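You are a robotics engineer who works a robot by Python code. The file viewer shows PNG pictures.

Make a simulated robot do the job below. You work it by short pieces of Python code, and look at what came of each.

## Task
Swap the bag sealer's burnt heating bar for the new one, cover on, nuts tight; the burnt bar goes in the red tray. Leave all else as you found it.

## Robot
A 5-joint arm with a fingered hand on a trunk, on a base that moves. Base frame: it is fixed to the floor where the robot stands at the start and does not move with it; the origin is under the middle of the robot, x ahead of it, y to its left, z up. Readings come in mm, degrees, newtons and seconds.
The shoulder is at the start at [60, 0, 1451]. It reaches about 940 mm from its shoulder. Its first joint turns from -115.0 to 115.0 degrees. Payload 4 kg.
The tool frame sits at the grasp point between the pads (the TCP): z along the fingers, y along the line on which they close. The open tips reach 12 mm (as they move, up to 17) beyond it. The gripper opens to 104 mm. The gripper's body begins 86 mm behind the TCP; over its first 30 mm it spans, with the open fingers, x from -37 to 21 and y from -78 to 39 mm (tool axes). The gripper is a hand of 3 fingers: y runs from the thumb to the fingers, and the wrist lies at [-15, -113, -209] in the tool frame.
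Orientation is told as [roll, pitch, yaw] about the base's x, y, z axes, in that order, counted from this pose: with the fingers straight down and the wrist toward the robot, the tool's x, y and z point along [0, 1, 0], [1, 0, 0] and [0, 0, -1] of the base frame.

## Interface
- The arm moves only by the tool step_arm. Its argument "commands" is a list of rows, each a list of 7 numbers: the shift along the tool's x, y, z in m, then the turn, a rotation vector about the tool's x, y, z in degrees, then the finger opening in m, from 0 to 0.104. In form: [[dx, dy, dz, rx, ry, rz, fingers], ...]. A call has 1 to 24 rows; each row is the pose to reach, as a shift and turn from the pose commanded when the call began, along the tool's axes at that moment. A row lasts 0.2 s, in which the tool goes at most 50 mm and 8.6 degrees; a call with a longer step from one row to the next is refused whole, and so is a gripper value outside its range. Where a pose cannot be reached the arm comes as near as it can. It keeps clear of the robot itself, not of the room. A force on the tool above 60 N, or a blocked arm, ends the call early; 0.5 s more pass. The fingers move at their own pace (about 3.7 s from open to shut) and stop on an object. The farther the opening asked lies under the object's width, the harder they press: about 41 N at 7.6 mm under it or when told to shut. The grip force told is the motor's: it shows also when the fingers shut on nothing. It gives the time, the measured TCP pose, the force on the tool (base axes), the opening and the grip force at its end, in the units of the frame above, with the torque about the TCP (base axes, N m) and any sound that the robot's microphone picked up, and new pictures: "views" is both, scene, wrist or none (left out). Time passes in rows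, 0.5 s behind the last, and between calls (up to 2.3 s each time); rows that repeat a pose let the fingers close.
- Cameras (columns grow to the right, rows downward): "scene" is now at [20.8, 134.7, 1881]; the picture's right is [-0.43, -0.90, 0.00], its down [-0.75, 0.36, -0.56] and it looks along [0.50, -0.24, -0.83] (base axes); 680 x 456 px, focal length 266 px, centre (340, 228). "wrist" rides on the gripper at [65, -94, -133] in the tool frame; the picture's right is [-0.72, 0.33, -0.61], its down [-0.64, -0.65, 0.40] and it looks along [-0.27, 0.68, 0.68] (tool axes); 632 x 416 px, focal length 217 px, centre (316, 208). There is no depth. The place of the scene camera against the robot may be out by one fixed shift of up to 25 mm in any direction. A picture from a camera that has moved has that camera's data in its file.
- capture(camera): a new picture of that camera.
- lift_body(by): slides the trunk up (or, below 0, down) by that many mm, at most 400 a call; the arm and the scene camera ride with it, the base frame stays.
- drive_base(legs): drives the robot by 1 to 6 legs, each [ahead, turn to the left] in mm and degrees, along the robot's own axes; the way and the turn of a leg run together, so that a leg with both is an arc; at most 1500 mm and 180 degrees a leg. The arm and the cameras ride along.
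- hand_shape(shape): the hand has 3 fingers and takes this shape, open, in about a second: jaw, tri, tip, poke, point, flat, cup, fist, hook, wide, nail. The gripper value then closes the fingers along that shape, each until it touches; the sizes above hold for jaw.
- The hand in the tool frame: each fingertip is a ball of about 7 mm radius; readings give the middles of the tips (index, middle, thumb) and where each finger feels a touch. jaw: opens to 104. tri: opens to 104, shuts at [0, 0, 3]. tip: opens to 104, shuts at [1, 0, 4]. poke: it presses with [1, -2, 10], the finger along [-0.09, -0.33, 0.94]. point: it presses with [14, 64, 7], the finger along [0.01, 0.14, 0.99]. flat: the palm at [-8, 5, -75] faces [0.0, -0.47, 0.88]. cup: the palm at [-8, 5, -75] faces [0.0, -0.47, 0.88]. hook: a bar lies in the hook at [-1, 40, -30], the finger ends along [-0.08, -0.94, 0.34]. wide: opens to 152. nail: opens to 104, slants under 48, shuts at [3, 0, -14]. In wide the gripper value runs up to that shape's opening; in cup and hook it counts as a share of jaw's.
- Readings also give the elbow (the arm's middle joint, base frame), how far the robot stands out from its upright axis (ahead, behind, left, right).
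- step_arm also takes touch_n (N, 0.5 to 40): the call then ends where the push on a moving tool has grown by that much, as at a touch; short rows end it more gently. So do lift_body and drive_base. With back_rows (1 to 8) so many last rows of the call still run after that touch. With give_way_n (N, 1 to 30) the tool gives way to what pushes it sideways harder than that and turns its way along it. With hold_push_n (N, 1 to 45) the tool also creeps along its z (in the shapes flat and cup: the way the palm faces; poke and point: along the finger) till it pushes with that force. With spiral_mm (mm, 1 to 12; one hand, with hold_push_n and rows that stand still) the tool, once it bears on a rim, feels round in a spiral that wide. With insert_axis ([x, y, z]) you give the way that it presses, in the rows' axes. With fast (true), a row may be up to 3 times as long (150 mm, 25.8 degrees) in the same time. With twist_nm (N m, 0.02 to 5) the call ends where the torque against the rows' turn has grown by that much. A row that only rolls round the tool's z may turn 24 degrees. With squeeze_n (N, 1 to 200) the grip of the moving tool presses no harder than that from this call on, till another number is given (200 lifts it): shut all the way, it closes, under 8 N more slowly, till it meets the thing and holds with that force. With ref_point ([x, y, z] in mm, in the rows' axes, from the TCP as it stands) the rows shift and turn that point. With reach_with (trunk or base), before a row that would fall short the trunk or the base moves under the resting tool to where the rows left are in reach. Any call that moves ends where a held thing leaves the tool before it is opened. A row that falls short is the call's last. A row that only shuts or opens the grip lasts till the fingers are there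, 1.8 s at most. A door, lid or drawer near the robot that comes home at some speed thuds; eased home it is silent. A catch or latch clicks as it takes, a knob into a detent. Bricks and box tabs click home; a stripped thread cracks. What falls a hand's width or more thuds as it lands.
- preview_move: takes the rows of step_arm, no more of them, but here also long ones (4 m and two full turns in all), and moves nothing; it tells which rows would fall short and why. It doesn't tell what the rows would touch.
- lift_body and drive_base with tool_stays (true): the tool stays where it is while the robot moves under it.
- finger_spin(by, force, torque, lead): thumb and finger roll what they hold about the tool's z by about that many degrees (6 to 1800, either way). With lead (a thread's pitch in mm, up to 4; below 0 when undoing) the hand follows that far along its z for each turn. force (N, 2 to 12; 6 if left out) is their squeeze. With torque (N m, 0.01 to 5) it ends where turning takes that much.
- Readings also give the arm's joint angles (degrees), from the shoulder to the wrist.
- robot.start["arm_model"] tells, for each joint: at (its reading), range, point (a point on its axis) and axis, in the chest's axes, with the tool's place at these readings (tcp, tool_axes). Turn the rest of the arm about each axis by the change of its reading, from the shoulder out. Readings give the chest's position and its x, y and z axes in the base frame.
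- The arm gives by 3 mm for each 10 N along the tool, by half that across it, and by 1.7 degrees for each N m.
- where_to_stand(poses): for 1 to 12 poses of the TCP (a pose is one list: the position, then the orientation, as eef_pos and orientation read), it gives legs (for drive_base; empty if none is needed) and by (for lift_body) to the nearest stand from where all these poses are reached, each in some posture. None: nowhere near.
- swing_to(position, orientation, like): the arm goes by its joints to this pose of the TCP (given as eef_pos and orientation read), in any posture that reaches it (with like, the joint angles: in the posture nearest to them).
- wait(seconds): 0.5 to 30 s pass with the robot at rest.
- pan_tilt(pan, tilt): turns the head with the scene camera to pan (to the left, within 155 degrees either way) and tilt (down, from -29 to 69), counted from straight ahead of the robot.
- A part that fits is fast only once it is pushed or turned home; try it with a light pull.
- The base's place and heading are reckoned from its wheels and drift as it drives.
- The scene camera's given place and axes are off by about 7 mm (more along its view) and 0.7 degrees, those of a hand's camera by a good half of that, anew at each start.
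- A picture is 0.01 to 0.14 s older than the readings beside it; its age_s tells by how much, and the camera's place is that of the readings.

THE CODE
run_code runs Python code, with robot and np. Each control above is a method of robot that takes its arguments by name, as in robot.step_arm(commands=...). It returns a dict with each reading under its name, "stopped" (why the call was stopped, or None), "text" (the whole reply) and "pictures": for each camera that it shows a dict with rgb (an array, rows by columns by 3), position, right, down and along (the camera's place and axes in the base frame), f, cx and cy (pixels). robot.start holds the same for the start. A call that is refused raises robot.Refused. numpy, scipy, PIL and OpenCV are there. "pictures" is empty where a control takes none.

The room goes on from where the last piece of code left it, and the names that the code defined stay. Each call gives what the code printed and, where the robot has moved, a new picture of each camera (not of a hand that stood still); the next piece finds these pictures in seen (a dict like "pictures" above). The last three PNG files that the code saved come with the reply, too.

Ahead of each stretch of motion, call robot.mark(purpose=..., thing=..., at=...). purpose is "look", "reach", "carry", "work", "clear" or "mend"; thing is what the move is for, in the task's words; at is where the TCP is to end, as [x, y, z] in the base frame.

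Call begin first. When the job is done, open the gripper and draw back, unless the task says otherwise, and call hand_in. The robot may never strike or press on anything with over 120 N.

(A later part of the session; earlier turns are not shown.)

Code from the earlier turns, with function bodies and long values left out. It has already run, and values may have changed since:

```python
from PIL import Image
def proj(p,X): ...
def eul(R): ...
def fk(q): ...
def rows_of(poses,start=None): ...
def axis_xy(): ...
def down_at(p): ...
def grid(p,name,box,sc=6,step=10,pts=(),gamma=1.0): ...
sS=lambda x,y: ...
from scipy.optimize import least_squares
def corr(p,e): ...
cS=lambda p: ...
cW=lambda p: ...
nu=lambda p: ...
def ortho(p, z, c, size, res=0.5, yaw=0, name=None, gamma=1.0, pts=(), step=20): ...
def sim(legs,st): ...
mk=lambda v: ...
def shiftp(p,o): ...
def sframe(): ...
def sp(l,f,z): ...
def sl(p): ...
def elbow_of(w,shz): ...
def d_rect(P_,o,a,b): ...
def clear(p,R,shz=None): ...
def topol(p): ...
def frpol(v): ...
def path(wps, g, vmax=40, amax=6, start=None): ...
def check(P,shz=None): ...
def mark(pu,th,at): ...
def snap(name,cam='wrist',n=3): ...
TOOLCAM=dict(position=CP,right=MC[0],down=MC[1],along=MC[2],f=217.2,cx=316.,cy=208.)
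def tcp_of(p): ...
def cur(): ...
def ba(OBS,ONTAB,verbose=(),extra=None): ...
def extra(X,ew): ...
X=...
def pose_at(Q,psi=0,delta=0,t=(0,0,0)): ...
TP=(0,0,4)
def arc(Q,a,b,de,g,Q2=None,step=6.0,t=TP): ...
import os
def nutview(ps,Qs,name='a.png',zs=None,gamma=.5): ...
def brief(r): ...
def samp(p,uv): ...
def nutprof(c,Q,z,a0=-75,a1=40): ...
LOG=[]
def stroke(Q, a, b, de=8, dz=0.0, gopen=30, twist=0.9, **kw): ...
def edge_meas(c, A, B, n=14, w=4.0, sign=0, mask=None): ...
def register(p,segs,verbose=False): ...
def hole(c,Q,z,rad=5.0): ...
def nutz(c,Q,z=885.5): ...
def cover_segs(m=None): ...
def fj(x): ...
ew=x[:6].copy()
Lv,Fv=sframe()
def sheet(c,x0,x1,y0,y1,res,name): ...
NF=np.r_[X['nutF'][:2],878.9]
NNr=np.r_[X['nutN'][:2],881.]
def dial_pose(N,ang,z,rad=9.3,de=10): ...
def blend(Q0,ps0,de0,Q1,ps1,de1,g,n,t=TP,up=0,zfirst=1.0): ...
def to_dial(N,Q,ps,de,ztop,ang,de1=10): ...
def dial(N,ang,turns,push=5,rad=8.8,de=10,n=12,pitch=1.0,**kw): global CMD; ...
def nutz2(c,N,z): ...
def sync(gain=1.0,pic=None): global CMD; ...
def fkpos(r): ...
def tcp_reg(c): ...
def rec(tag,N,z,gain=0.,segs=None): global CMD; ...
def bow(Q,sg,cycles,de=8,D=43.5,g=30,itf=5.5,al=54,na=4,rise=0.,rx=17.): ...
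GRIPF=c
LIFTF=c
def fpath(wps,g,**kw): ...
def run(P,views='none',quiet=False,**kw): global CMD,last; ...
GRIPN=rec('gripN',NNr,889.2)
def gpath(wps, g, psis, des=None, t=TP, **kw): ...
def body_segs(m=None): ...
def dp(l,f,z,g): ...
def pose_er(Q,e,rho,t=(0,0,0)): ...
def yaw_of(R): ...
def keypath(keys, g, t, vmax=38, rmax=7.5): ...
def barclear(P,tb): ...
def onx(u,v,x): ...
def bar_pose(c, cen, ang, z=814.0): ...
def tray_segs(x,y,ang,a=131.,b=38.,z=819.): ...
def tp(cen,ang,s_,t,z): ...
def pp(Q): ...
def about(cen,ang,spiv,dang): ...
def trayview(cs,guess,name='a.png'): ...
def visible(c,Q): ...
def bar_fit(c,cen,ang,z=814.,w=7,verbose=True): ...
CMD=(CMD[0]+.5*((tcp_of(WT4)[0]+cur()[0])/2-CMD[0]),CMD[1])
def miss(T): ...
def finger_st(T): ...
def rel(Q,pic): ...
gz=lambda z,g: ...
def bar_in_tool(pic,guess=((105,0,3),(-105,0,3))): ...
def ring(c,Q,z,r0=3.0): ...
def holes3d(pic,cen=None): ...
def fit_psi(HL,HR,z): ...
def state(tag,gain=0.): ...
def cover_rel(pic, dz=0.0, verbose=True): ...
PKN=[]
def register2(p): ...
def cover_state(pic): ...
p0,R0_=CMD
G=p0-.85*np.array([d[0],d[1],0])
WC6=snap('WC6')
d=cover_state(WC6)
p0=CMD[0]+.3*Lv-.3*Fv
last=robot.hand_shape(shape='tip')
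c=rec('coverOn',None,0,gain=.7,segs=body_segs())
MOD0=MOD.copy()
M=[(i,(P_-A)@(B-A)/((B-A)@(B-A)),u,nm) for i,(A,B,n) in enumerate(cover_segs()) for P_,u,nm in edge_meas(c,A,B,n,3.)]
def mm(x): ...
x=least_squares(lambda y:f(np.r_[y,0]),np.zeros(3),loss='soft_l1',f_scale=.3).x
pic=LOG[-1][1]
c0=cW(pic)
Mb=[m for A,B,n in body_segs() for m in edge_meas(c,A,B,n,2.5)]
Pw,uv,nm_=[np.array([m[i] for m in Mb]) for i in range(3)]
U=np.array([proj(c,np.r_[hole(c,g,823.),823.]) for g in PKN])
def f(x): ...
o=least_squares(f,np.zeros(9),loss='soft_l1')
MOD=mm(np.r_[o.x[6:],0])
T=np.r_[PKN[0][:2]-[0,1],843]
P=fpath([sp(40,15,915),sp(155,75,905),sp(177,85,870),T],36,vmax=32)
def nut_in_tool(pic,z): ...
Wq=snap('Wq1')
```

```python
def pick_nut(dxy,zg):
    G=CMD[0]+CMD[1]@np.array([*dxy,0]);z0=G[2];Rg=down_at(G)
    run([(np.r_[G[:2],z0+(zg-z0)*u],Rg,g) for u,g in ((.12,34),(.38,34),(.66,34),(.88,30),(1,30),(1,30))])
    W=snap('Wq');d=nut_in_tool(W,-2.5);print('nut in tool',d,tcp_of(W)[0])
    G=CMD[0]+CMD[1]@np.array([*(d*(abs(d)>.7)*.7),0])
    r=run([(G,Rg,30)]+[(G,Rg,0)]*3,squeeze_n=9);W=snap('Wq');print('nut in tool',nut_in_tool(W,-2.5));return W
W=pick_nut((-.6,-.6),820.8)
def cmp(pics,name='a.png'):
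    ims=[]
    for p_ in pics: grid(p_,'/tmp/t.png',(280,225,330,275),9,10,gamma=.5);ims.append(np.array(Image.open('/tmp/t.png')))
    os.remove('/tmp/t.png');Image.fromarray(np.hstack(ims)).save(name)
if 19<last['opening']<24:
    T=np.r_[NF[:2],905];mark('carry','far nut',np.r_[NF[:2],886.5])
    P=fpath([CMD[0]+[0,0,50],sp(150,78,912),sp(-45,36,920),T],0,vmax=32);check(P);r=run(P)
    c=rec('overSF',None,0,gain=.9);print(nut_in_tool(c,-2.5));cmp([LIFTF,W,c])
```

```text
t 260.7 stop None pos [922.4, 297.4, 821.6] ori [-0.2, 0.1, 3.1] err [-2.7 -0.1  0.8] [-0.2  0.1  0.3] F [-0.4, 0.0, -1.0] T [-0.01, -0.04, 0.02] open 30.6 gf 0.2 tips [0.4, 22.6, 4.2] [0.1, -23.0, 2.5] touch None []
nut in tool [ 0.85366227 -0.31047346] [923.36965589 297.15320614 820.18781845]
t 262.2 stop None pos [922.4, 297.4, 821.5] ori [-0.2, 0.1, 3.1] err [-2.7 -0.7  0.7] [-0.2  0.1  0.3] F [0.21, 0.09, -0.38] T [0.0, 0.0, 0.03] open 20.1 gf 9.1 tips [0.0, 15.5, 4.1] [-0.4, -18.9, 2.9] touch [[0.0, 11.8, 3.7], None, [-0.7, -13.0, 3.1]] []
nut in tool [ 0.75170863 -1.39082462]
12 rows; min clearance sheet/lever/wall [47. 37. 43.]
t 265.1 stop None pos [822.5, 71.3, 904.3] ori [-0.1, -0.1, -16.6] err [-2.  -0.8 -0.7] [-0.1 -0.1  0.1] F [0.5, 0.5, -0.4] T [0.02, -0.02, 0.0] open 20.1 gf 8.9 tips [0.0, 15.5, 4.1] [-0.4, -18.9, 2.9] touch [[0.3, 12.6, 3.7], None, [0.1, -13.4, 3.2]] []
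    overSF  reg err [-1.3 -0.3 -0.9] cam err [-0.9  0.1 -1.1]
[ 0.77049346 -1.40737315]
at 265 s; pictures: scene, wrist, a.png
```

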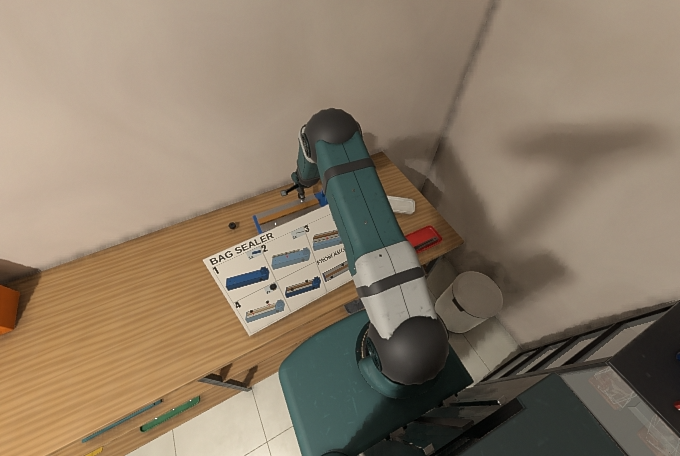

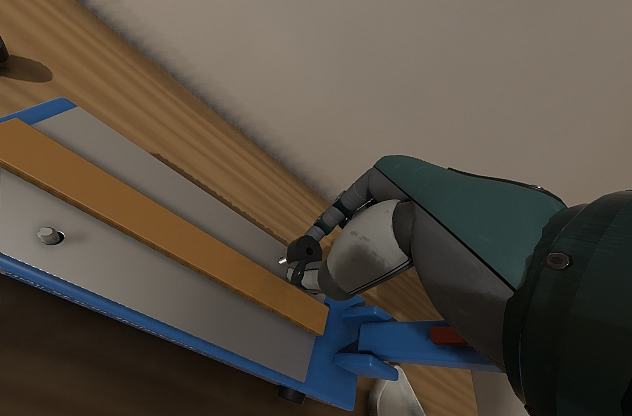

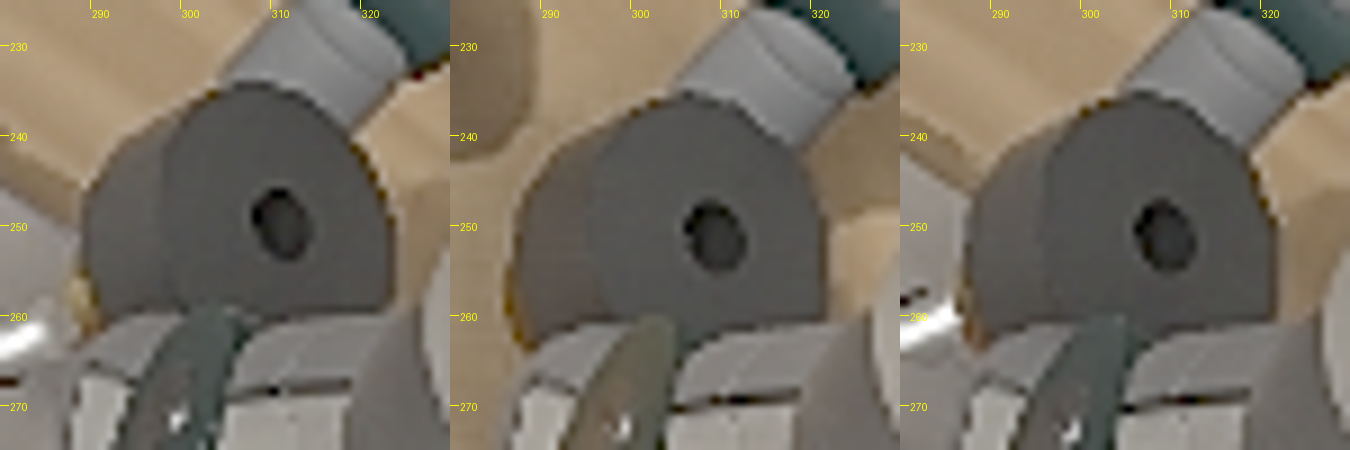

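```python
def seat_nut(N,tn):
    po=lambda z,d=np.zeros(3):(*pose_at(np.r_[N[:2],z]+d,0,0,tn),0)
    run([po(z) for z in (904,902,901,901)]);c=rec('above',N,901,gain=.8)
    r=run([po(z) for z in (900.5,899.5,898.2,896.8,895,893,891,889.5,888.3,887.3)],touch_n=3);p=CMD[0]+CMD[1]@tn;print(p)
    c=rec('seated',N,max(p[2],889));return c
TN=np.r_[nut_in_tool(c,-2.5),-2.5];c=seat_nut(NF,TN);print(nut_in_tool(c,-2.5),tcp_reg(c)[0]);cmp([GRIPF,c])
```

```text
t 266.0 stop None pos [825.5, 70.9, 898.2] ori [0.0, 0.0, -16.6] err [-0.1 -0.  -0.3] [0.  0.  0.2] F [0.5, 0.4, -0.3] T [0.06, 0.02, -0.02] open 20.1 gf 8.8 tips [0.0, 15.5, 4.1] [-0.4, -18.9, 2.9] touch [[0.1, 11.6, 3.7], None, [0.5, -13.2, 2.7]] []
    above (np.float64(902.08), array([0.29, 0.23])) reg err [ 0.5 -0.1  0.6] cam err [-0.4 -0.3  0.4]
t 268.2 stop None pos [825.3, 71.5, 886.2] ori [0.0, -0.1, -16.6] err [-0.3  0.6  1.4] [-0.  -0.1  0.2] F [0.0, 0.2, 2.0] T [0.01, 0.06, 0.03] open 20.3 gf 9.0 tips [0.0, 15.5, 4.1] [-0.4, -18.9, 2.9] touch [[-0.2, 12.2, 3.6], None, [-0.5, -13.1, 3.0]] []
[824.46155583  72.07183621 887.3       ]
    seated (np.float64(888.89), array([-0., -0.])) reg err [ 0.2 -0.1  1.2] cam err [ 0.8 -0.4  0.3]
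[ 0.59890623 -1.28999083] [825.74638755  70.84680115 885.97016425]
at 268 s; pictures: scene, wrist, a.png
```

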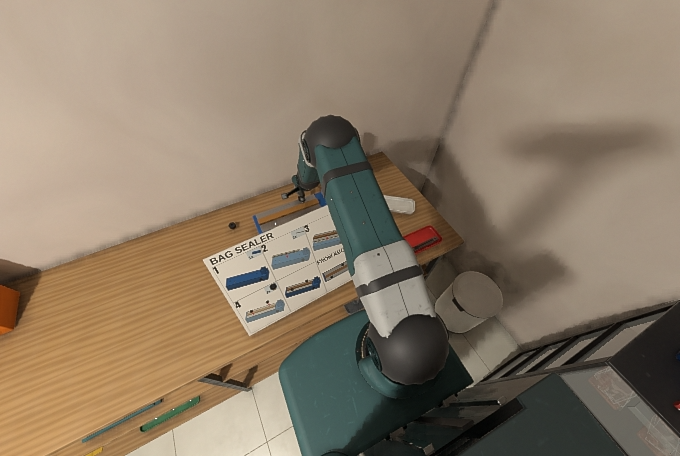

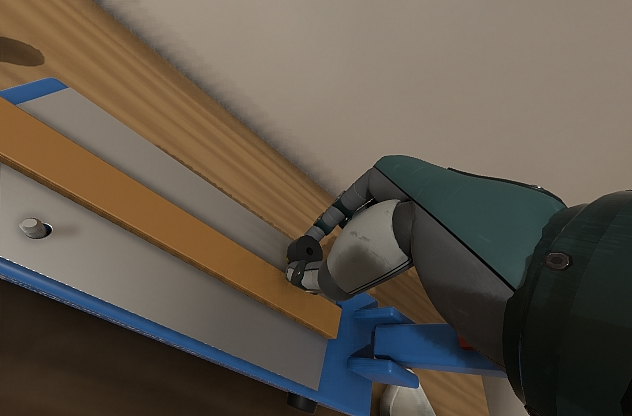

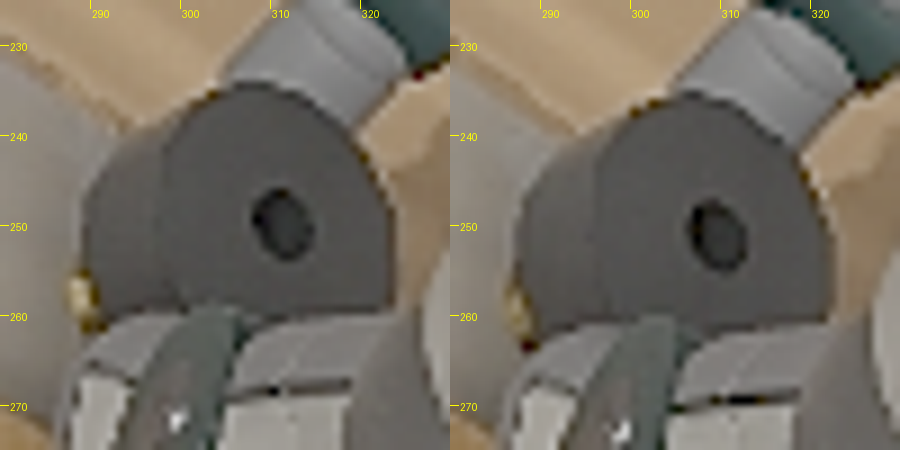

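```python
tq=np.r_[TN[:2],4];Qe=CMD[0]+CMD[1]@tq
mark('work','far nut',pose_at(Qe,-8,0,tq)[0])
r=run([(*CMD,0)]+arc(Qe,0,-8,0,0,step=2.6,t=tq),squeeze_n=5);c1=rec('e1',NF,888.9);print(nut_in_tool(c1,-2.5),nutprof(c,NF,888.9)[1:3],nutprof(c1,NF,888.9)[1:3]);cmp([c,c1]);print(r['text'][-120:])
```

```text
t 270.0 stop None pos [825.1, 71.0, 885.9] ori [6.1, -0.3, -25.3] err [-0.1  0.6  1.2] [-0.1 -0.3  0. ] F [0.1, 1.3, 2.5] T [-0.01, 0.01, 0.06] open 20.8 gf 4.7 tips [0.0, 15.5, 4.1] [-0.2, -19.0, 1.9] touch [[0.1, 11.9, 4.1], None, [0.0, -13.2, 3.6]] []
    e1 (np.float64(888.86), array([0.12, 0.09])) reg err [0.2 0.2 1. ] cam err [-0.8  0.1  1. ]
[ 1.06974515 -1.05272649] (np.float64(24.578874578317972), np.float64(0.09808684675303948)) (np.float64(15.100899933830704), np.float64(0.1888506971185348))
chest axes: [[0.9757, -0.2192, 0.0002], [0.2192, 0.9757, -0.0002], [-0.0001, 0.0002, 1.0]]
head pan, tilt: [-25.4, 56.1]
at 270 s; pictures: scene, wrist, a.png
```

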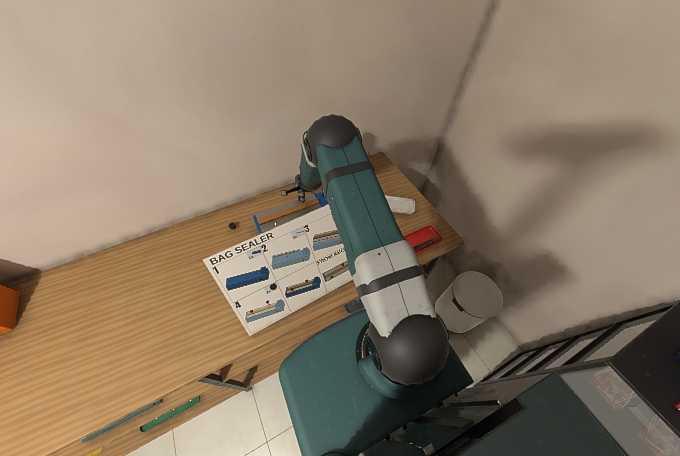

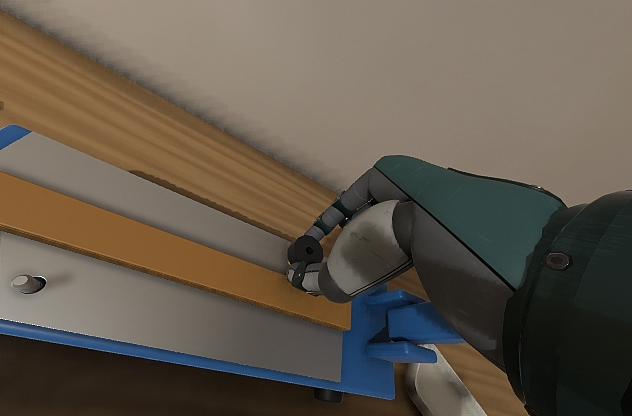

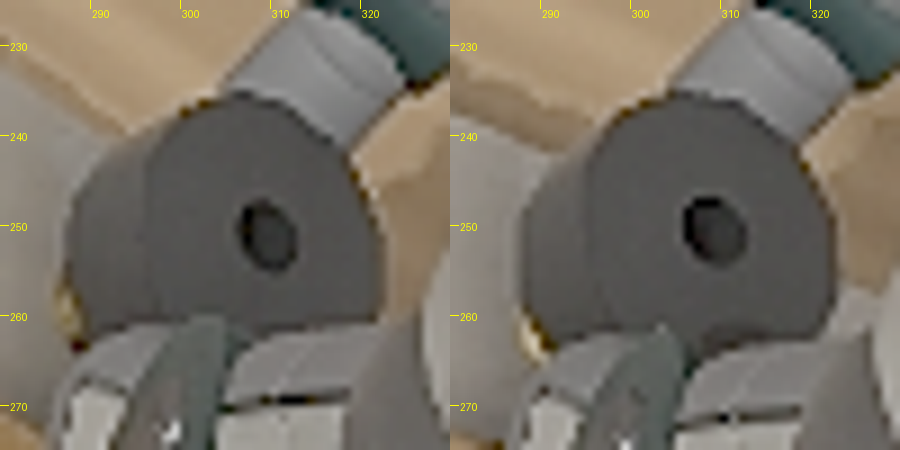

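```python
mark('work','far nut',pose_at(Qe,-24,0,tq)[0])
r=run(arc(Qe,-8,-24,0,0,step=5,t=tq),twist_nm=.3);c=rec('e2',NF,888.8)
def tstroke(Q,a,b,de,frm,push=1.0,sq=8,gopen=30,step=7.0,**kw):
    Q=np.array(Q,float);P=[(*CMD,gopen)]+arc(CMD[0]+CMD[1]@np.array(TP),frm,a,de,gopen,Q2=Q,step=8.2);P+=[(*P[-1][:2],0)]
    P+=arc(Q-[0,0,push],a,b,de,0,step=step);check(P);return run(P,squeeze_n=sq,**kw)
Qs=np.r_[NF[:2],882.8]
for i in range(2):
    r=tstroke(Qs,28,-24,0,-24);c=rec('e3',NF,888.6,gain=.2);print(nutprof(c,NF,888.6)[1:3])
cmp([c1,c])
```

```text
t 271.5 stop None pos [824.0, 69.7, 886.6] ori [19.4, -0.1, -42.3] err [-0.1  0.1  2.3] [-0.2  0.1  0. ] F [-0.9, -0.3, 1.4] T [-0.02, 0.03, 0.04] open 19.4 gf 4.4 tips [0.0, 15.5, 4.1] [-0.4, -19.0, 3.3] touch [[0.1, 12.0, 4.6], None, [0.1, -13.0, 3.2]] []
    e2 (np.float64(888.95), array([0.19, 0.16])) reg err [0.3 0.1 1.3] cam err [ 0.  -0.2  1.6]
22 rows; min clearance sheet/lever/wall [ 28.  20. 101.]
t 278.2 stop None pos [823.4, 70.2, 887.7] ori [19.3, 0.2, -42.0] err [-0.2 -0.9  2.1] [-0.1  0.4  0.2] F [-1.1, 1.5, 0.4] T [-0.06, 0.03, 0.09] open 20.3 gf 8.2 tips [1.1, 16.7, 3.8] [-0.1, -18.1, 3.2] touch [[0.7, 11.4, 4.7], None, [0.0, -13.3, 3.1]] []
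    e3 (np.float64(888.48), array([0.11, 0.09])) reg err [1.  0.1 0.4] cam err [0.4 0.1 0. ]
(np.float64(13.739222640023476), np.float64(0.23590808638677196))
22 rows; min clearance sheet/lever/wall [ 28.  21. 101.]
t 284.4 stop None pos [824.2, 70.8, 886.1] ori [19.5, -0.1, -42.1] err [ 0.6 -0.3  0.5] [-0.1 -0.   0.1] F [0.9, 1.8, 0.0] T [-0.01, -0.02, 0.03] open 22.4 gf 7.8 tips [0.7, 17.7, 2.9] [1.0, -16.7, 3.3] touch [[1.5, 12.6, 4.7], None, [0.6, -12.3, 4.0]] []
    e3 (np.float64(888.55), array([0.23, 0.19])) reg err [0.1 0.2 0.1] cam err [0.2 1.  0.3]
(np.float64(21.196014683123096), np.float64(0.19395698750071794))
at 284 s; pictures: scene, wrist, a.png
```

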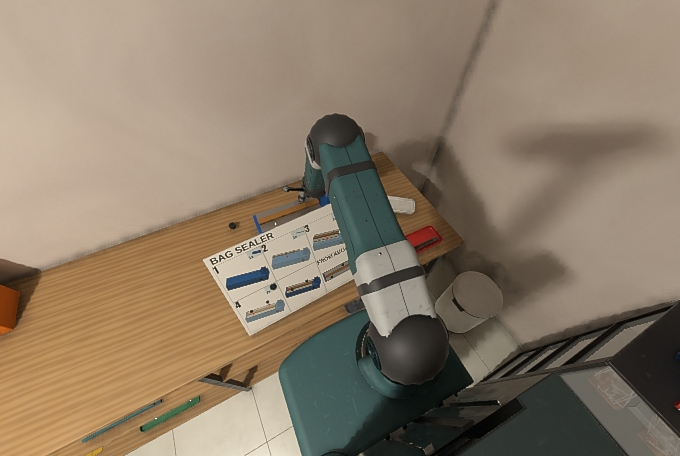

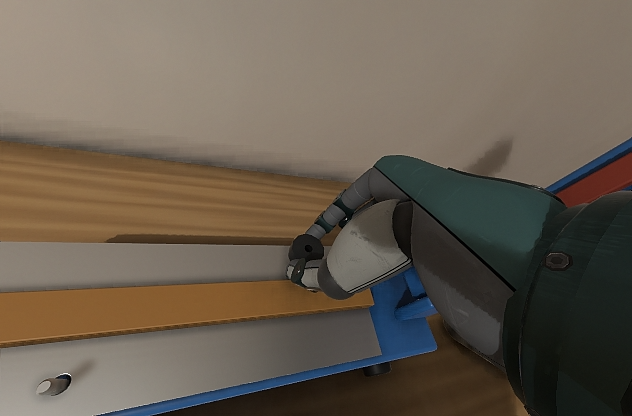

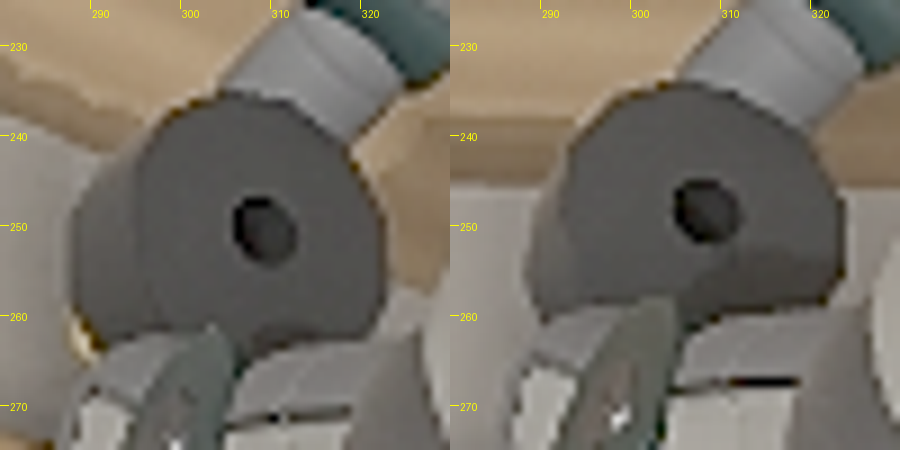

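```python
def bow_cw(Q,**kw): return bow(Q,-1,2.5,**kw)[6:]
Qr=np.r_[NF[:2],880.8];zc=888.5
r=run([(*CMD,30)]+blend(Qs-[0,0,1],-24,0,Qr,0,8,30,4),quiet=True)
for i in range(4):
    Qr[2]=max(880.2,zc-7.7)
    r=run(bow_cw(Qr));c=rec('t',NF,zc-.8,gain=.4);z2,off=nutz(c,NF,zc-.8);dz=zc-z2;zc=z2;print(nutprof(c,NF,zc)[1:3])
    if dz<.3 or zc<886.35 or r['stopped']: break
grid(c,'a.png',(260,200,360,300),7,10,pts=[X['nutF']],gamma=.55)
```

```text
Traceback (most recent call last):
  File "code90", line 4, in <module>
    r=run([(*CMD,30)]+blend(Qs-[0,0,1],-24,0,Qr,0,8,30,4),quiet=True)
  File "code42", line 6, in run
    r=robot.step_arm(commands=rows_of(Pi,CMD),views=views if i+24>=len(P) else 'none',**kw);last=r
Refused: row 2 steps farther than a row can; nothing moved
at 284 s; pictures: scene, wrist
```

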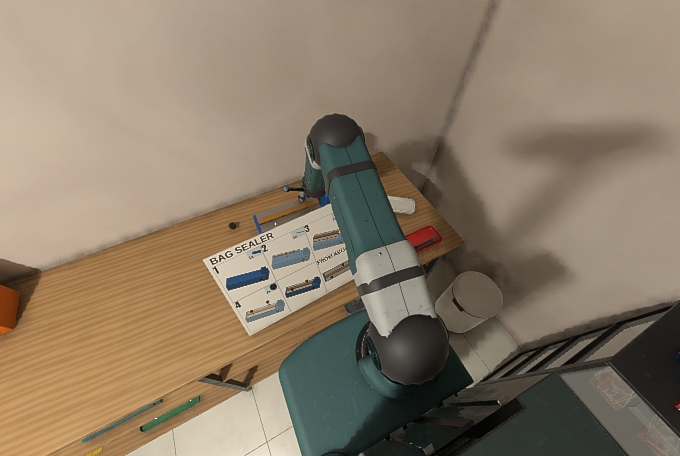

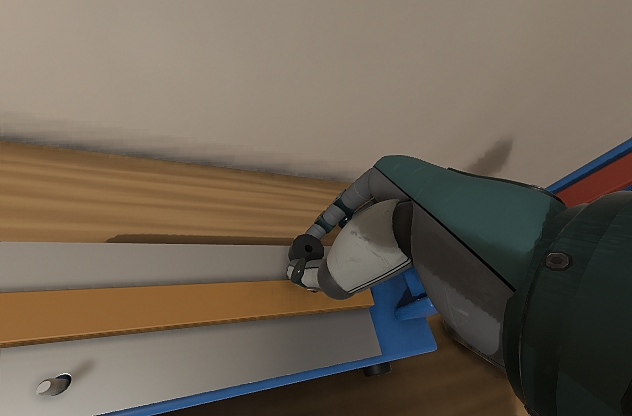

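```python
r=run([(*CMD,30)]+blend(Qs-[0,0,1],-24,0,Qr,0,8,30,5),quiet=True)
for i in range(4):
    Qr[2]=max(880.2,zc-7.7)
    r=run(bow_cw(Qr));c=rec('t',NF,zc-.8,gain=.4);z2,off=nutz(c,NF,zc-.8);dz=zc-z2;zc=z2;print(nutprof(c,NF,zc)[1:3])
    if dz<.3 or zc<886.35 or r['stopped']: break
grid(c,'a.png',(260,200,360,300),7,10,pts=[X['nutF']],gamma=.55)
```

```text
t 292.6 stop None pos [822.2, 57.7, 885.5] ori [-0.3, 7.7, -17.7] err [1.7 0.9 0.7] [-0.4 -0.2  0.4] F [-0.7, 0.3, 0.2] T [0.01, -0.02, 0.01] open 31.1 gf 0.0 tips [-0.4, 21.1, 4.2] [-0.7, -22.2, 3.4] touch None []
    t (np.float64(887.78), array([0.08, 0.06])) reg err [ 1.1  0.6 -0.1] cam err [1.7 0.6 0.6]
(np.float64(27.054677919306997), np.float64(0.3308575858834413))
t 298.0 stop None pos [820.5, 56.0, 885.7] ori [-0.3, 8.0, -17.8] err [ 0.  -0.8  1.5] [-0.3  0.1  0.3] F [0.1, 0.2, -0.6] T [0.0, 0.0, 0.0] open 31.7 gf 0.1 tips [0.3, 20.7, 4.7] [0.7, -23.3, 2.8] touch None []
    t (np.float64(886.66), array([0.17, 0.14])) reg err [ 1.4 -2.   0.8] cam err [ 1.1 -2.2  1.5]
(np.float64(29.376870491463322), np.float64(0.15250246550396176))
t 303.2 stop None pos [818.9, 56.5, 885.1] ori [-0.2, 8.3, -17.9] err [-1.6 -0.3  0.9] [-0.1  0.3  0.2] F [0.5, 0.2, -0.5] T [0.0, -0.02, -0.02] open 28.6 gf 0.0 tips [-0.3, 18.4, 4.4] [-0.4, -23.4, 3.4] touch None []
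    t (np.float64(885.8), array([0.17, 0.13])) reg err [0.5 0.4 0.3] cam err [0.4 0.9 1. ]
(np.float64(16.71697562952039), np.float64(0.3314198847964142))
at 303 s; pictures: scene, wrist, a.png
```

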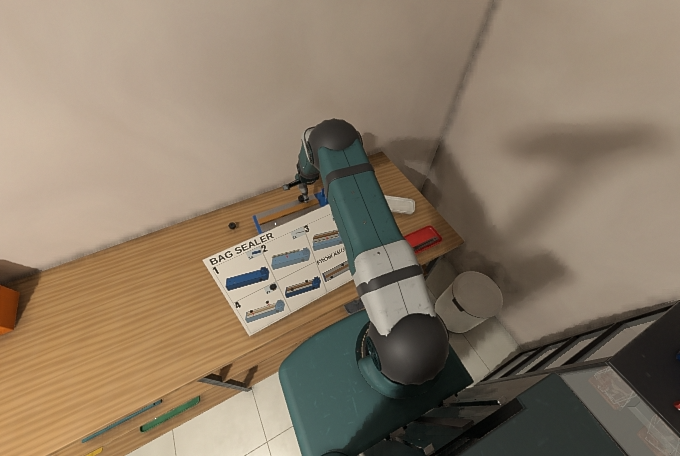

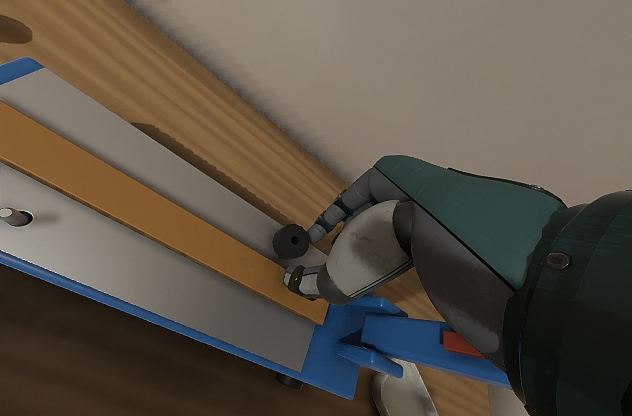

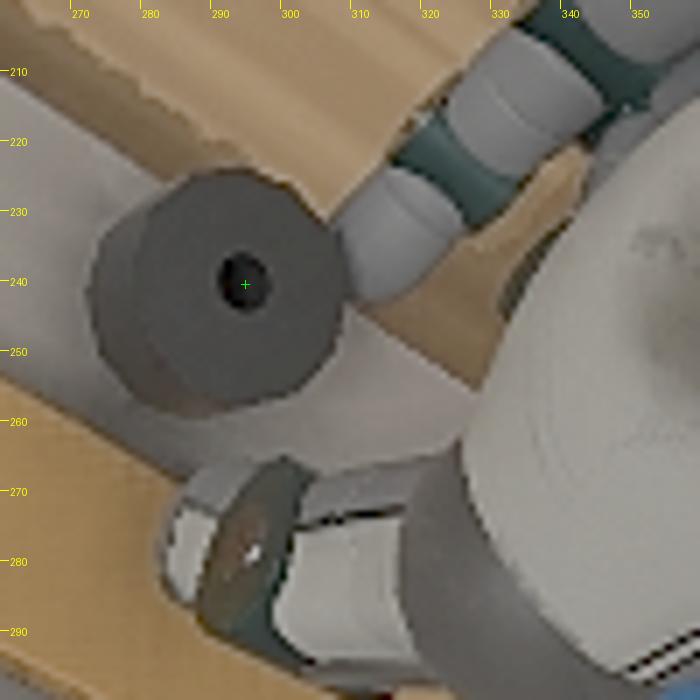

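```python
Qt=np.r_[NF[:2],879.4];p,R=CMD
P=blend(p+R@np.array(TP),0,8,Qt,0,8,30,2)+arc(Qt,0,14,8,30,step=7);P+=[(*P[-1][:2],0)]*3
mark('work','far nut',pose_at(Qt,-22,8,TP)[0]);r=run(P,squeeze_n=15);c=rec('k0',NF,885.8,gain=.3);print(nutprof(c,NF,885.8)[1:3])
P=arc(Qt,14,-22,8,0,step=3);P+=[P[-1]]*3
r=run(P,twist_nm=.28);c=rec('k1',NF,885.8);print(nutprof(c,NF,885.8)[1:3],eul(CMD[1]));print(r['text'][-200:])
```

```text
t 306.7 stop None pos [824.3, 73.1, 884.7] ori [-8.8, 7.9, -1.5] err [-0.7  0.4  1.4] [-0.1 -0.1  0.1] F [-0.11, -0.17, -0.22] T [-0.03, -0.04, 0.05] open 23.1 gf 15.6 tips [0.0, 18.2, 2.8] [0.8, -17.3, 2.3] touch [[-0.6, 14.3, 3.6], None, [0.5, -11.2, 1.7]] []
    k0 (np.float64(885.94), array([-0.08, -0.07])) reg err [-0.3 -0.1  0.3] cam err [0.2 0.4 0.6]
(np.float64(16.842716154511443), np.float64(0.23286581088716735))
t 312.2 stop None pos [824.3, 72.2, 883.4] ori [14.1, 7.7, -39.9] err [0.1 1.2 0.2] [-0.3 -0.1  0.2] F [3.83, 0.39, -0.25] T [-0.04, -0.11, 0.19] open 22.9 gf 15.1 tips [1.0, 18.5, 3.9] [0.4, -16.7, 2.1] touch [[-0.5, 14.0, 4.1], None, [1.4, -11.7, 2.5]] []
    k1 (np.float64(885.66), array([-0.28, -0.16])) reg err [-0.8  0.7 -0. ] cam err [-0.7 -0.2 -0.3]
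(np.float64(19.318243034488063), np.float64(0.18929405783082145)) [ 14.29966979   8.         -40.10915406]
stands out: [757.0, 286.0, 326.0, 326.0]
chest position: [134.9, 259.2, 1266.3]
chest axes: [[0.9757, -0.2192, -0.0004], [0.2192, 0.9757, -0.0002], [0.0004, 0.0001, 1.0]]
head pan, tilt: [-25.4, 56.1]
at 312 s; pictures: scene, wrist
```

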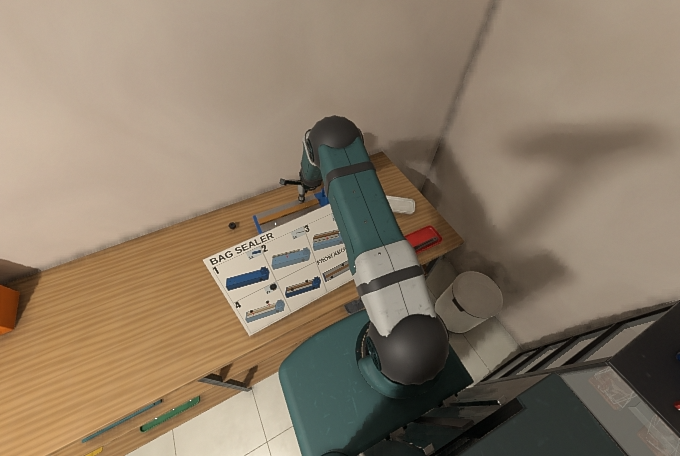

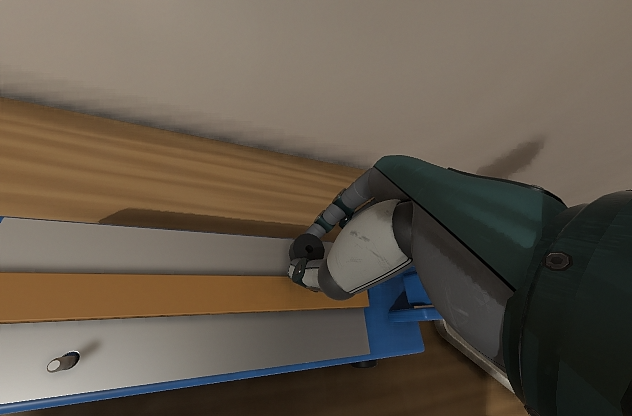

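```python
P=[(*CMD,30)]+arc(Qt,-22,8,8,30,step=8);P+=[(*P[-1][:2],0)]*3
r=run(P,squeeze_n=18);c=rec('k2',NF,885.8,gain=.3);print(nutprof(c,NF,885.8)[1:3])
P=arc(Qt,8,-22,8,0,step=3);P+=[P[-1]]*2
r=run(P,twist_nm=.3);c=rec('k3',NF,885.8);print(nutprof(c,NF,885.8)[1:3],eul(CMD[1]));print(r['text'][-200:])
```

```text
t 315.7 stop None pos [822.5, 72.8, 885.3] ori [-4.9, 8.0, -8.0] err [-2.6  0.5  2. ] [-0.   0.   0.1] F [-0.6, -0.06, 0.05] T [-0.01, -0.04, 0.04] open 24.6 gf 7.9 tips [0.9, 20.1, 3.9] [0.4, -18.8, 2.8] touch [[-0.9, 15.1, 4.5], None, [-0.4, -12.7, 1.5]] []
    k2 (np.float64(885.97), array([0.04, 0.03])) reg err [-1.2 -0.3  0.2] cam err [-1.8 -0.5  1.2]
(np.float64(20.72378075031932), np.float64(0.2605163998555985))
t 319.8 stop None pos [822.0, 72.8, 884.9] ori [14.1, 7.9, -39.7] err [-2.2  1.8  1.7] [-0.2  0.1  0.4] F [0.3, -0.21, 0.06] T [-0.06, -0.09, 0.17] open 24.2 gf 18.0 tips [1.5, 18.9, 3.2] [-1.7, -14.4, 2.6] touch [[1.9, 14.9, 4.6], None, [-0.2, -10.3, 1.1]] []
    k3 (np.float64(885.73), array([-0.21, -0.12])) reg err [-1.3  1.5 -0.3] cam err [-1.2  1.7 -0.6]
(np.float64(17.307265503625004), np.float64(0.11819242714427021)) [ 14.29966979   8.         -40.10082963]
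stands out: [758.0, 286.0, 326.0, 326.0]
chest position: [134.5, 259.0, 1266.3]
chest axes: [[0.9757, -0.2193, -0.0001], [0.2193, 0.9757, 0.0001], [0.0001, -0.0001, 1.0]]
head pan, tilt: [-25.4, 56.1]
at 320 s; pictures: scene, wrist
```

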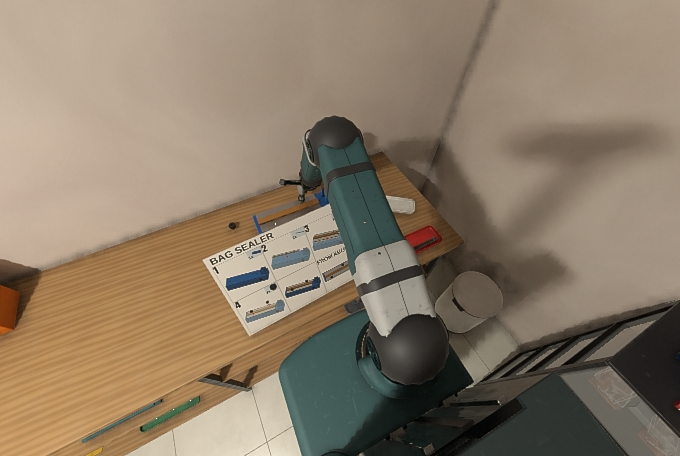

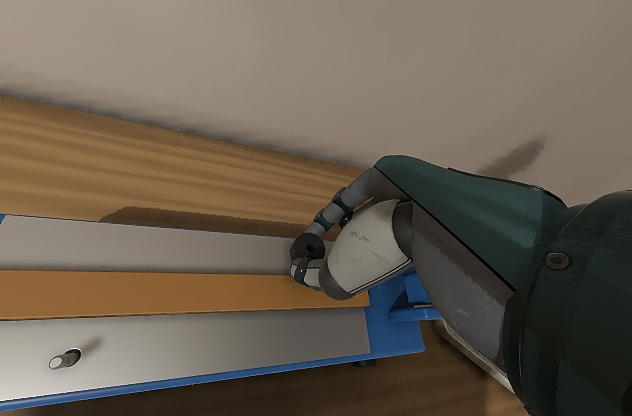

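```python
mark('clear','far nut',np.r_[NF[:2],912])
P=[(*CMD,34),(*CMD,34)]+blend(Qt,-22,8,Qt+[0,0,30],0,0,34,5)
r=run(P);c=rec('left',NF,885.8,gain=.8);print(nutprof(c,NF,885.8)[1:3])
T=np.r_[PKN[1][:2],843]
P=fpath([sp(-30,40,922),sp(190,62,908),sp(220,70,870),T],36,vmax=34);check(P);mark('reach','near nut',np.r_[T[:2],820.5]);r=run(P)
Wq=snap('Wq1');d=nut_in_tool(Wq,20.);print(d,tcp_of(Wq)[0],hole(cW(Wq),T,822.8))
```

```text
t 322.3 stop None pos [824.3, 72.1, 914.7] ori [-0.2, -0.2, -16.5] err [-0.2  0.   1.3] [-0.2 -0.1  0.2] F [0.4, 0.4, -0.4] T [-0.01, 0.0, -0.01] open 35.9 gf 0.1 tips [0.3, 23.6, 4.0] [0.1, -23.7, 1.4] touch None []
    left (np.float64(885.97), array([0.02, 0.02])) reg err [ 0.2 -0.3  0.6] cam err [ 0.  -0.9  0.3]
(np.float64(18.462154524850504), np.float64(0.15573075025796057))
11 rows; min clearance sheet/lever/wall [51. 48. 55.]
t 325.0 stop None pos [920.3, 343.8, 841.3] ori [0.0, 0.2, 6.5] err [-1.3 -0.4 -1.7] [-0.   0.2 -0. ] F [-0.7, 0.7, -0.1] T [0.0, 0.03, 0.04] open 37.9 gf 0.1 tips [0.3, 25.4, 4.0] [0.3, -26.0, 1.8] touch None []
[-1.80821131  0.86026557] [920.47304343 343.79150462 840.51042439] [920.01661109 342.88929049]
at 325 s; pictures: scene, wrist
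```

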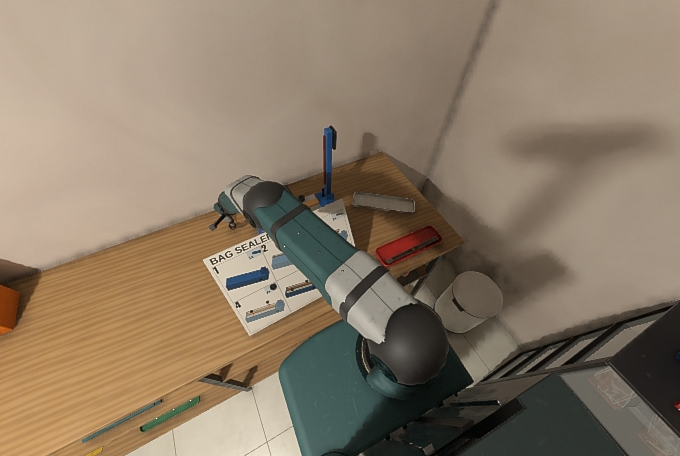

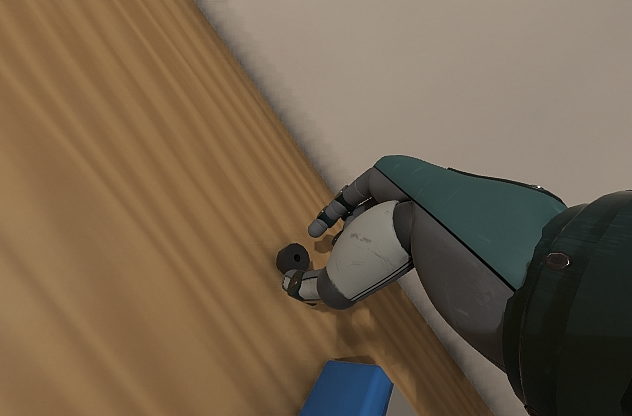

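```python
CMD=(CMD[0]-[0,0,1.2],CMD[1]);W=pick_nut((-.7,-.2),821.0)
if 19<last['opening']<24.5:
    T=np.r_[NNr[:2],905];mark('carry','near nut',np.r_[NNr[:2],886.5])
    P=fpath([CMD[0]+[0,0,50],sp(195,62,912),sp(82,-12,922),T],0,vmax=32);check(P);r=run(P)
    c=rec('overSN',None,0,gain=.9);print(nut_in_tool(c,-2.5));cmp([LIFTF,W,c])
```

```text
t 326.3 stop None pos [918.1, 344.4, 821.6] ori [0.0, 0.2, 6.5] err [-3.3  0.9  0.6] [-0.   0.2  0.1] F [-0.1, 0.1, -0.3] T [-0.01, -0.01, -0.03] open 28.7 gf 0.0 tips [0.4, 22.8, 4.5] [-0.2, -22.8, 3.2] touch None []
nut in tool [-1.09243219  0.31853598] [920.13586872 344.73241745 821.42473471]
t 328.0 stop None pos [919.5, 343.0, 821.3] ori [0.0, 0.2, 6.4] err [-2.   0.3  0.3] [-0.   0.2 -0. ] F [0.27, -0.16, 0.03] T [-0.03, 0.03, -0.01] open 18.6 gf 8.4 tips [0.3, 14.8, 4.1] [0.7, -20.0, 3.0] touch [[-0.4, 11.0, 4.1], None, [0.2, -14.8, 3.0]] []
nut in tool [-1.07387688 -2.31372133]
at 328 s; pictures: scene, wrist
```

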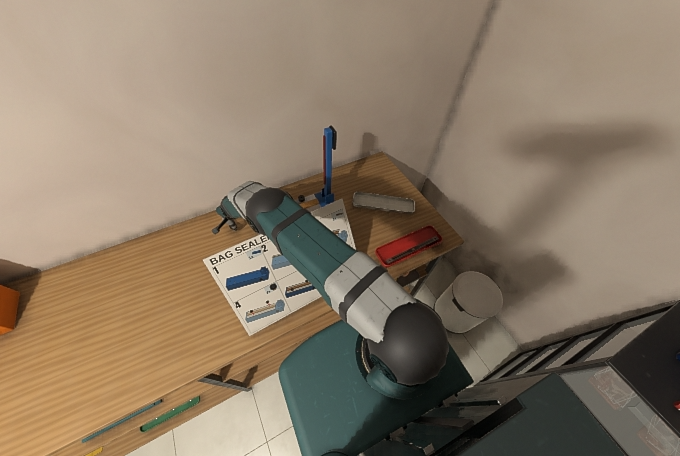

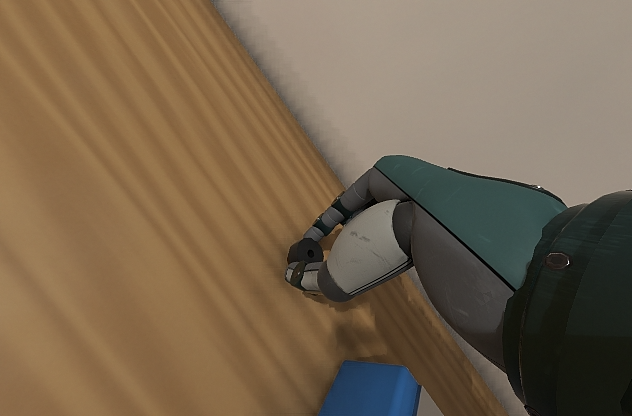

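```python
def nutmodel(pic,top,name):
    cc=corr(TOOLCAM,ew);cc['rgb']=pic['rgb'];an=np.radians(np.arange(0,360,20))
    pts=[np.array(top)+[r_*np.cos(a),r_*np.sin(a),z] for r_,z in((13,0),(13,13.5),(7,23.5)) for a in an if z==0 or np.cos(a+np.radians(50))>0]
    grid(cc,name,(280,225,330,275),12,10,gamma=.5,pts=pts);return np.array(Image.open(name))
ref=[p for t,p in LOG if t=='seated'][0]
ims=[nutmodel(p_,np.r_[nut_in_tool(p_,z),z],'a.png') for p_,z in((ref,-2.8),(W,-2.0))];Image.fromarray(np.hstack(ims)).save('a.png')
```

```text
at 328 s; pictures: a.png
```

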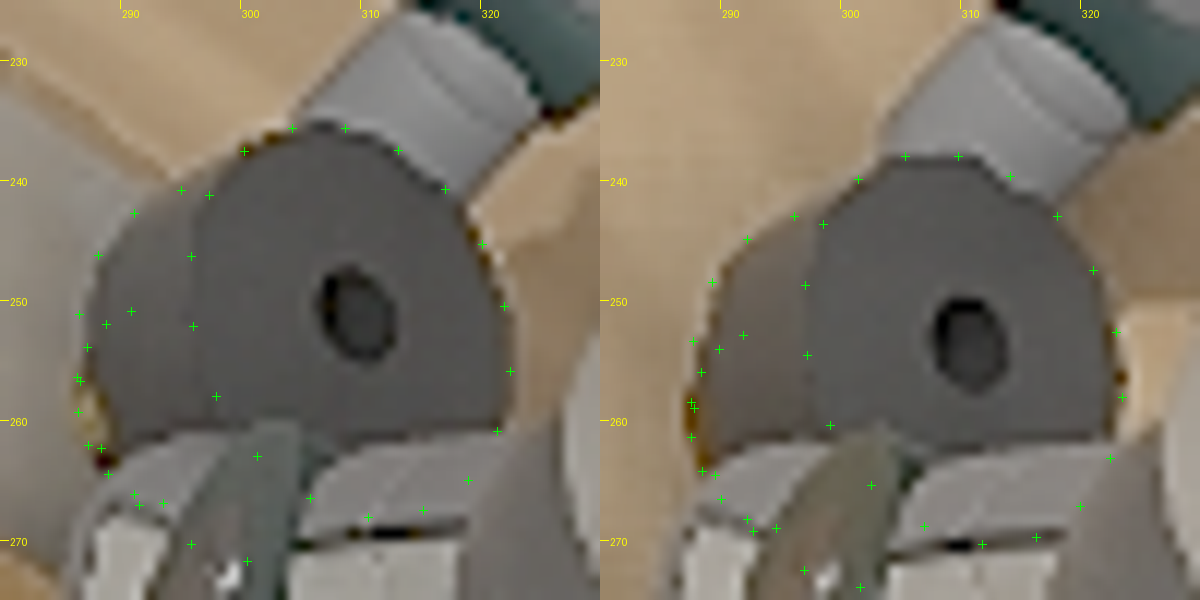

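```python
T=np.r_[NNr[:2],905];mark('carry','near nut',np.r_[NNr[:2],886.5])
P=fpath([CMD[0]+[0,0,50],sp(195,62,912),sp(82,-12,922),T+[1.7,.8,0]],0,vmax=32);check(P);r=run(P)
c=rec('overSN',None,0,gain=.9);print(nut_in_tool(c,-2.0))
ims=[nutmodel(p_,np.r_[nut_in_tool(p_,z),z],'a.png') for p_,z in((GRIPN,-2.9),(c,-2.0))];Image.fromarray(np.hstack(ims)).save('a.png')
```

```text
10 rows; min clearance sheet/lever/wall [ 32. 170.  55.]
t 330.5 stop None pos [789.8, 214.1, 906.7] ori [-0.1, -0.3, -4.6] err [-1.8  0.7  1.7] [-0.1 -0.3 -0. ] F [-0.2, -0.2, 0.3] T [0.01, 0.01, 0.0] open 18.5 gf 9.3 tips [0.3, 14.8, 4.1] [0.7, -20.0, 3.0] touch [[-0.1, 11.4, 5.1], None, [0.9, -14.2, 3.5]] []
    overSN  reg err [-1.7  0.7  1.3] cam err [-1.6  0.2  0.7]
[-1.32795988 -1.92573409]
at 330 s; pictures: scene, wrist, a.png
```

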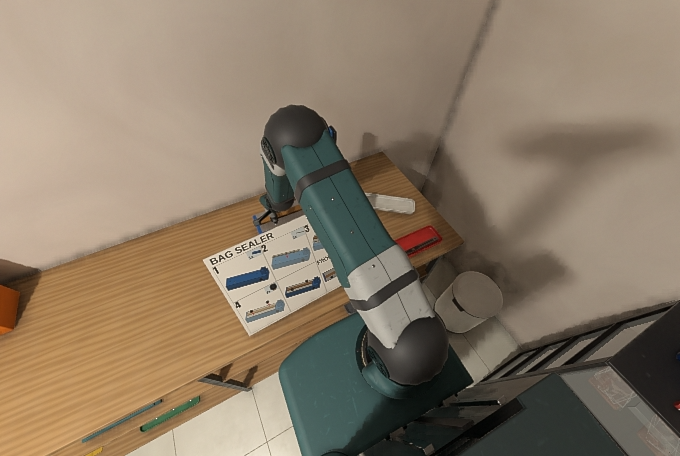

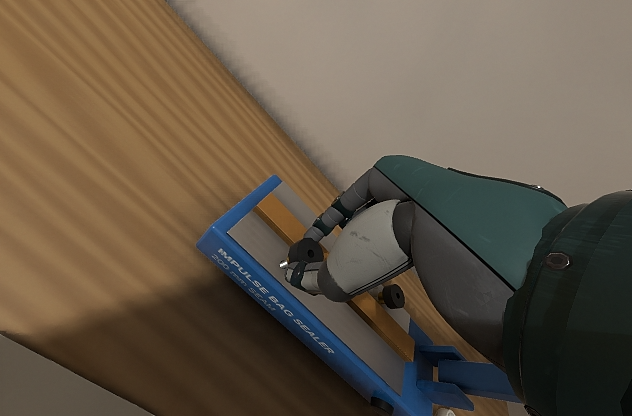

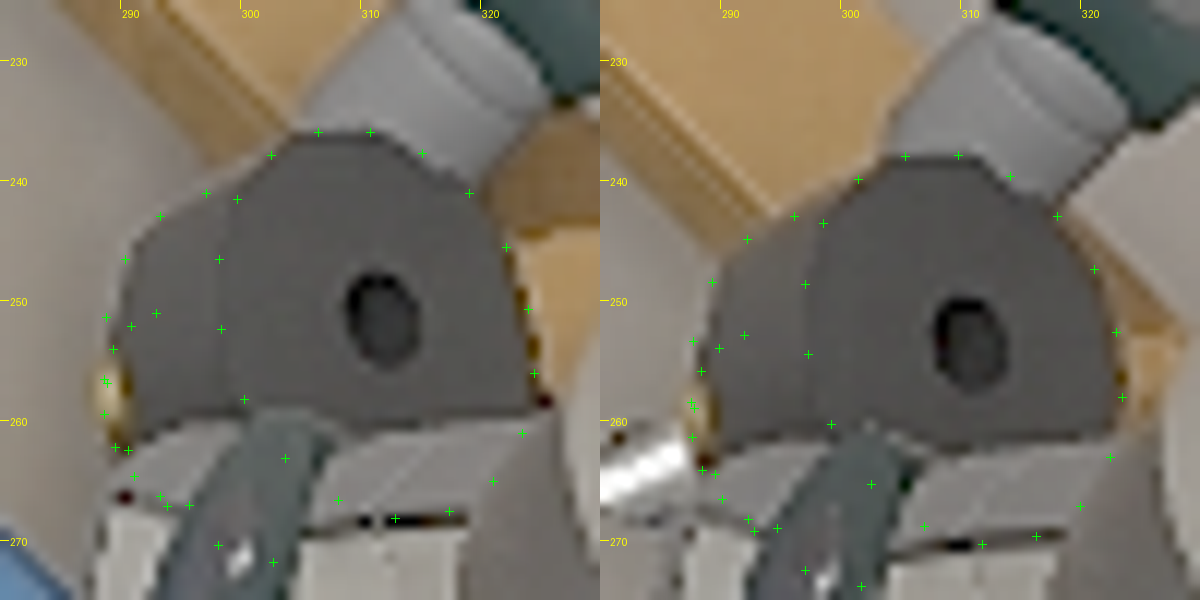

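```python
TN=np.r_[nut_in_tool(c,-2.0),-2.0];c=seat_nut(NNr+[-.1,-.15,0],TN);print(nut_in_tool(c,-2.0),tcp_reg(c)[0]);cmp([GRIPN,c])
```

```text
t 331.4 stop None pos [791.3, 212.5, 899.8] ori [-0.2, -0.2, -4.6] err [-0.5 -1.1  0.8] [-0.2 -0.2 -0.1] F [0.7, -0.1, -1.1] T [0.02, 0.01, 0.01] open 18.6 gf 9.2 tips [0.3, 14.8, 4.1] [1.0, -19.9, 2.6] touch [[-0.3, 10.8, 4.4], None, [0.7, -14.7, 3.2]] []
    above (np.float64(901.07), array([0.52, 0.63])) reg err [ 0.7  0.  -0.1] cam err [ 0.7 -0.5 -0.5]
t 333.8 stop stopped in row 10: the force on the tool changed by as much as was asked; the commanded pose now lies on the row's line, as far along as the tool got pos [790.7, 212.7, 887.8] ori [-0.2, -0.3, -4.6] err [-1.1 -0.9  0.7] [-0.2 -0.3 -0.1] F [-0.1, 0.2, -1.4] T [0.01, -0.01, 0.01] open 18.3 gf 8.8 tips [0.8, 16.1, 3.9] [0.8, -19.1, 2.9] touch [[-0.4, 11.5, 3.5], None, [1.0, -14.0, 3.3]] []
[789.75094155 212.4401074  889.08      ]
    seated (np.float64(889.09), array([-0.01, -0.02])) reg err [-0.5 -0.1  0.3] cam err [-0.2 -0.6 -0.3]
[-1.02732332 -1.70374658] [791.31058188 213.4841364  887.41319761]
at 334 s; pictures: scene, wrist, a.png
```

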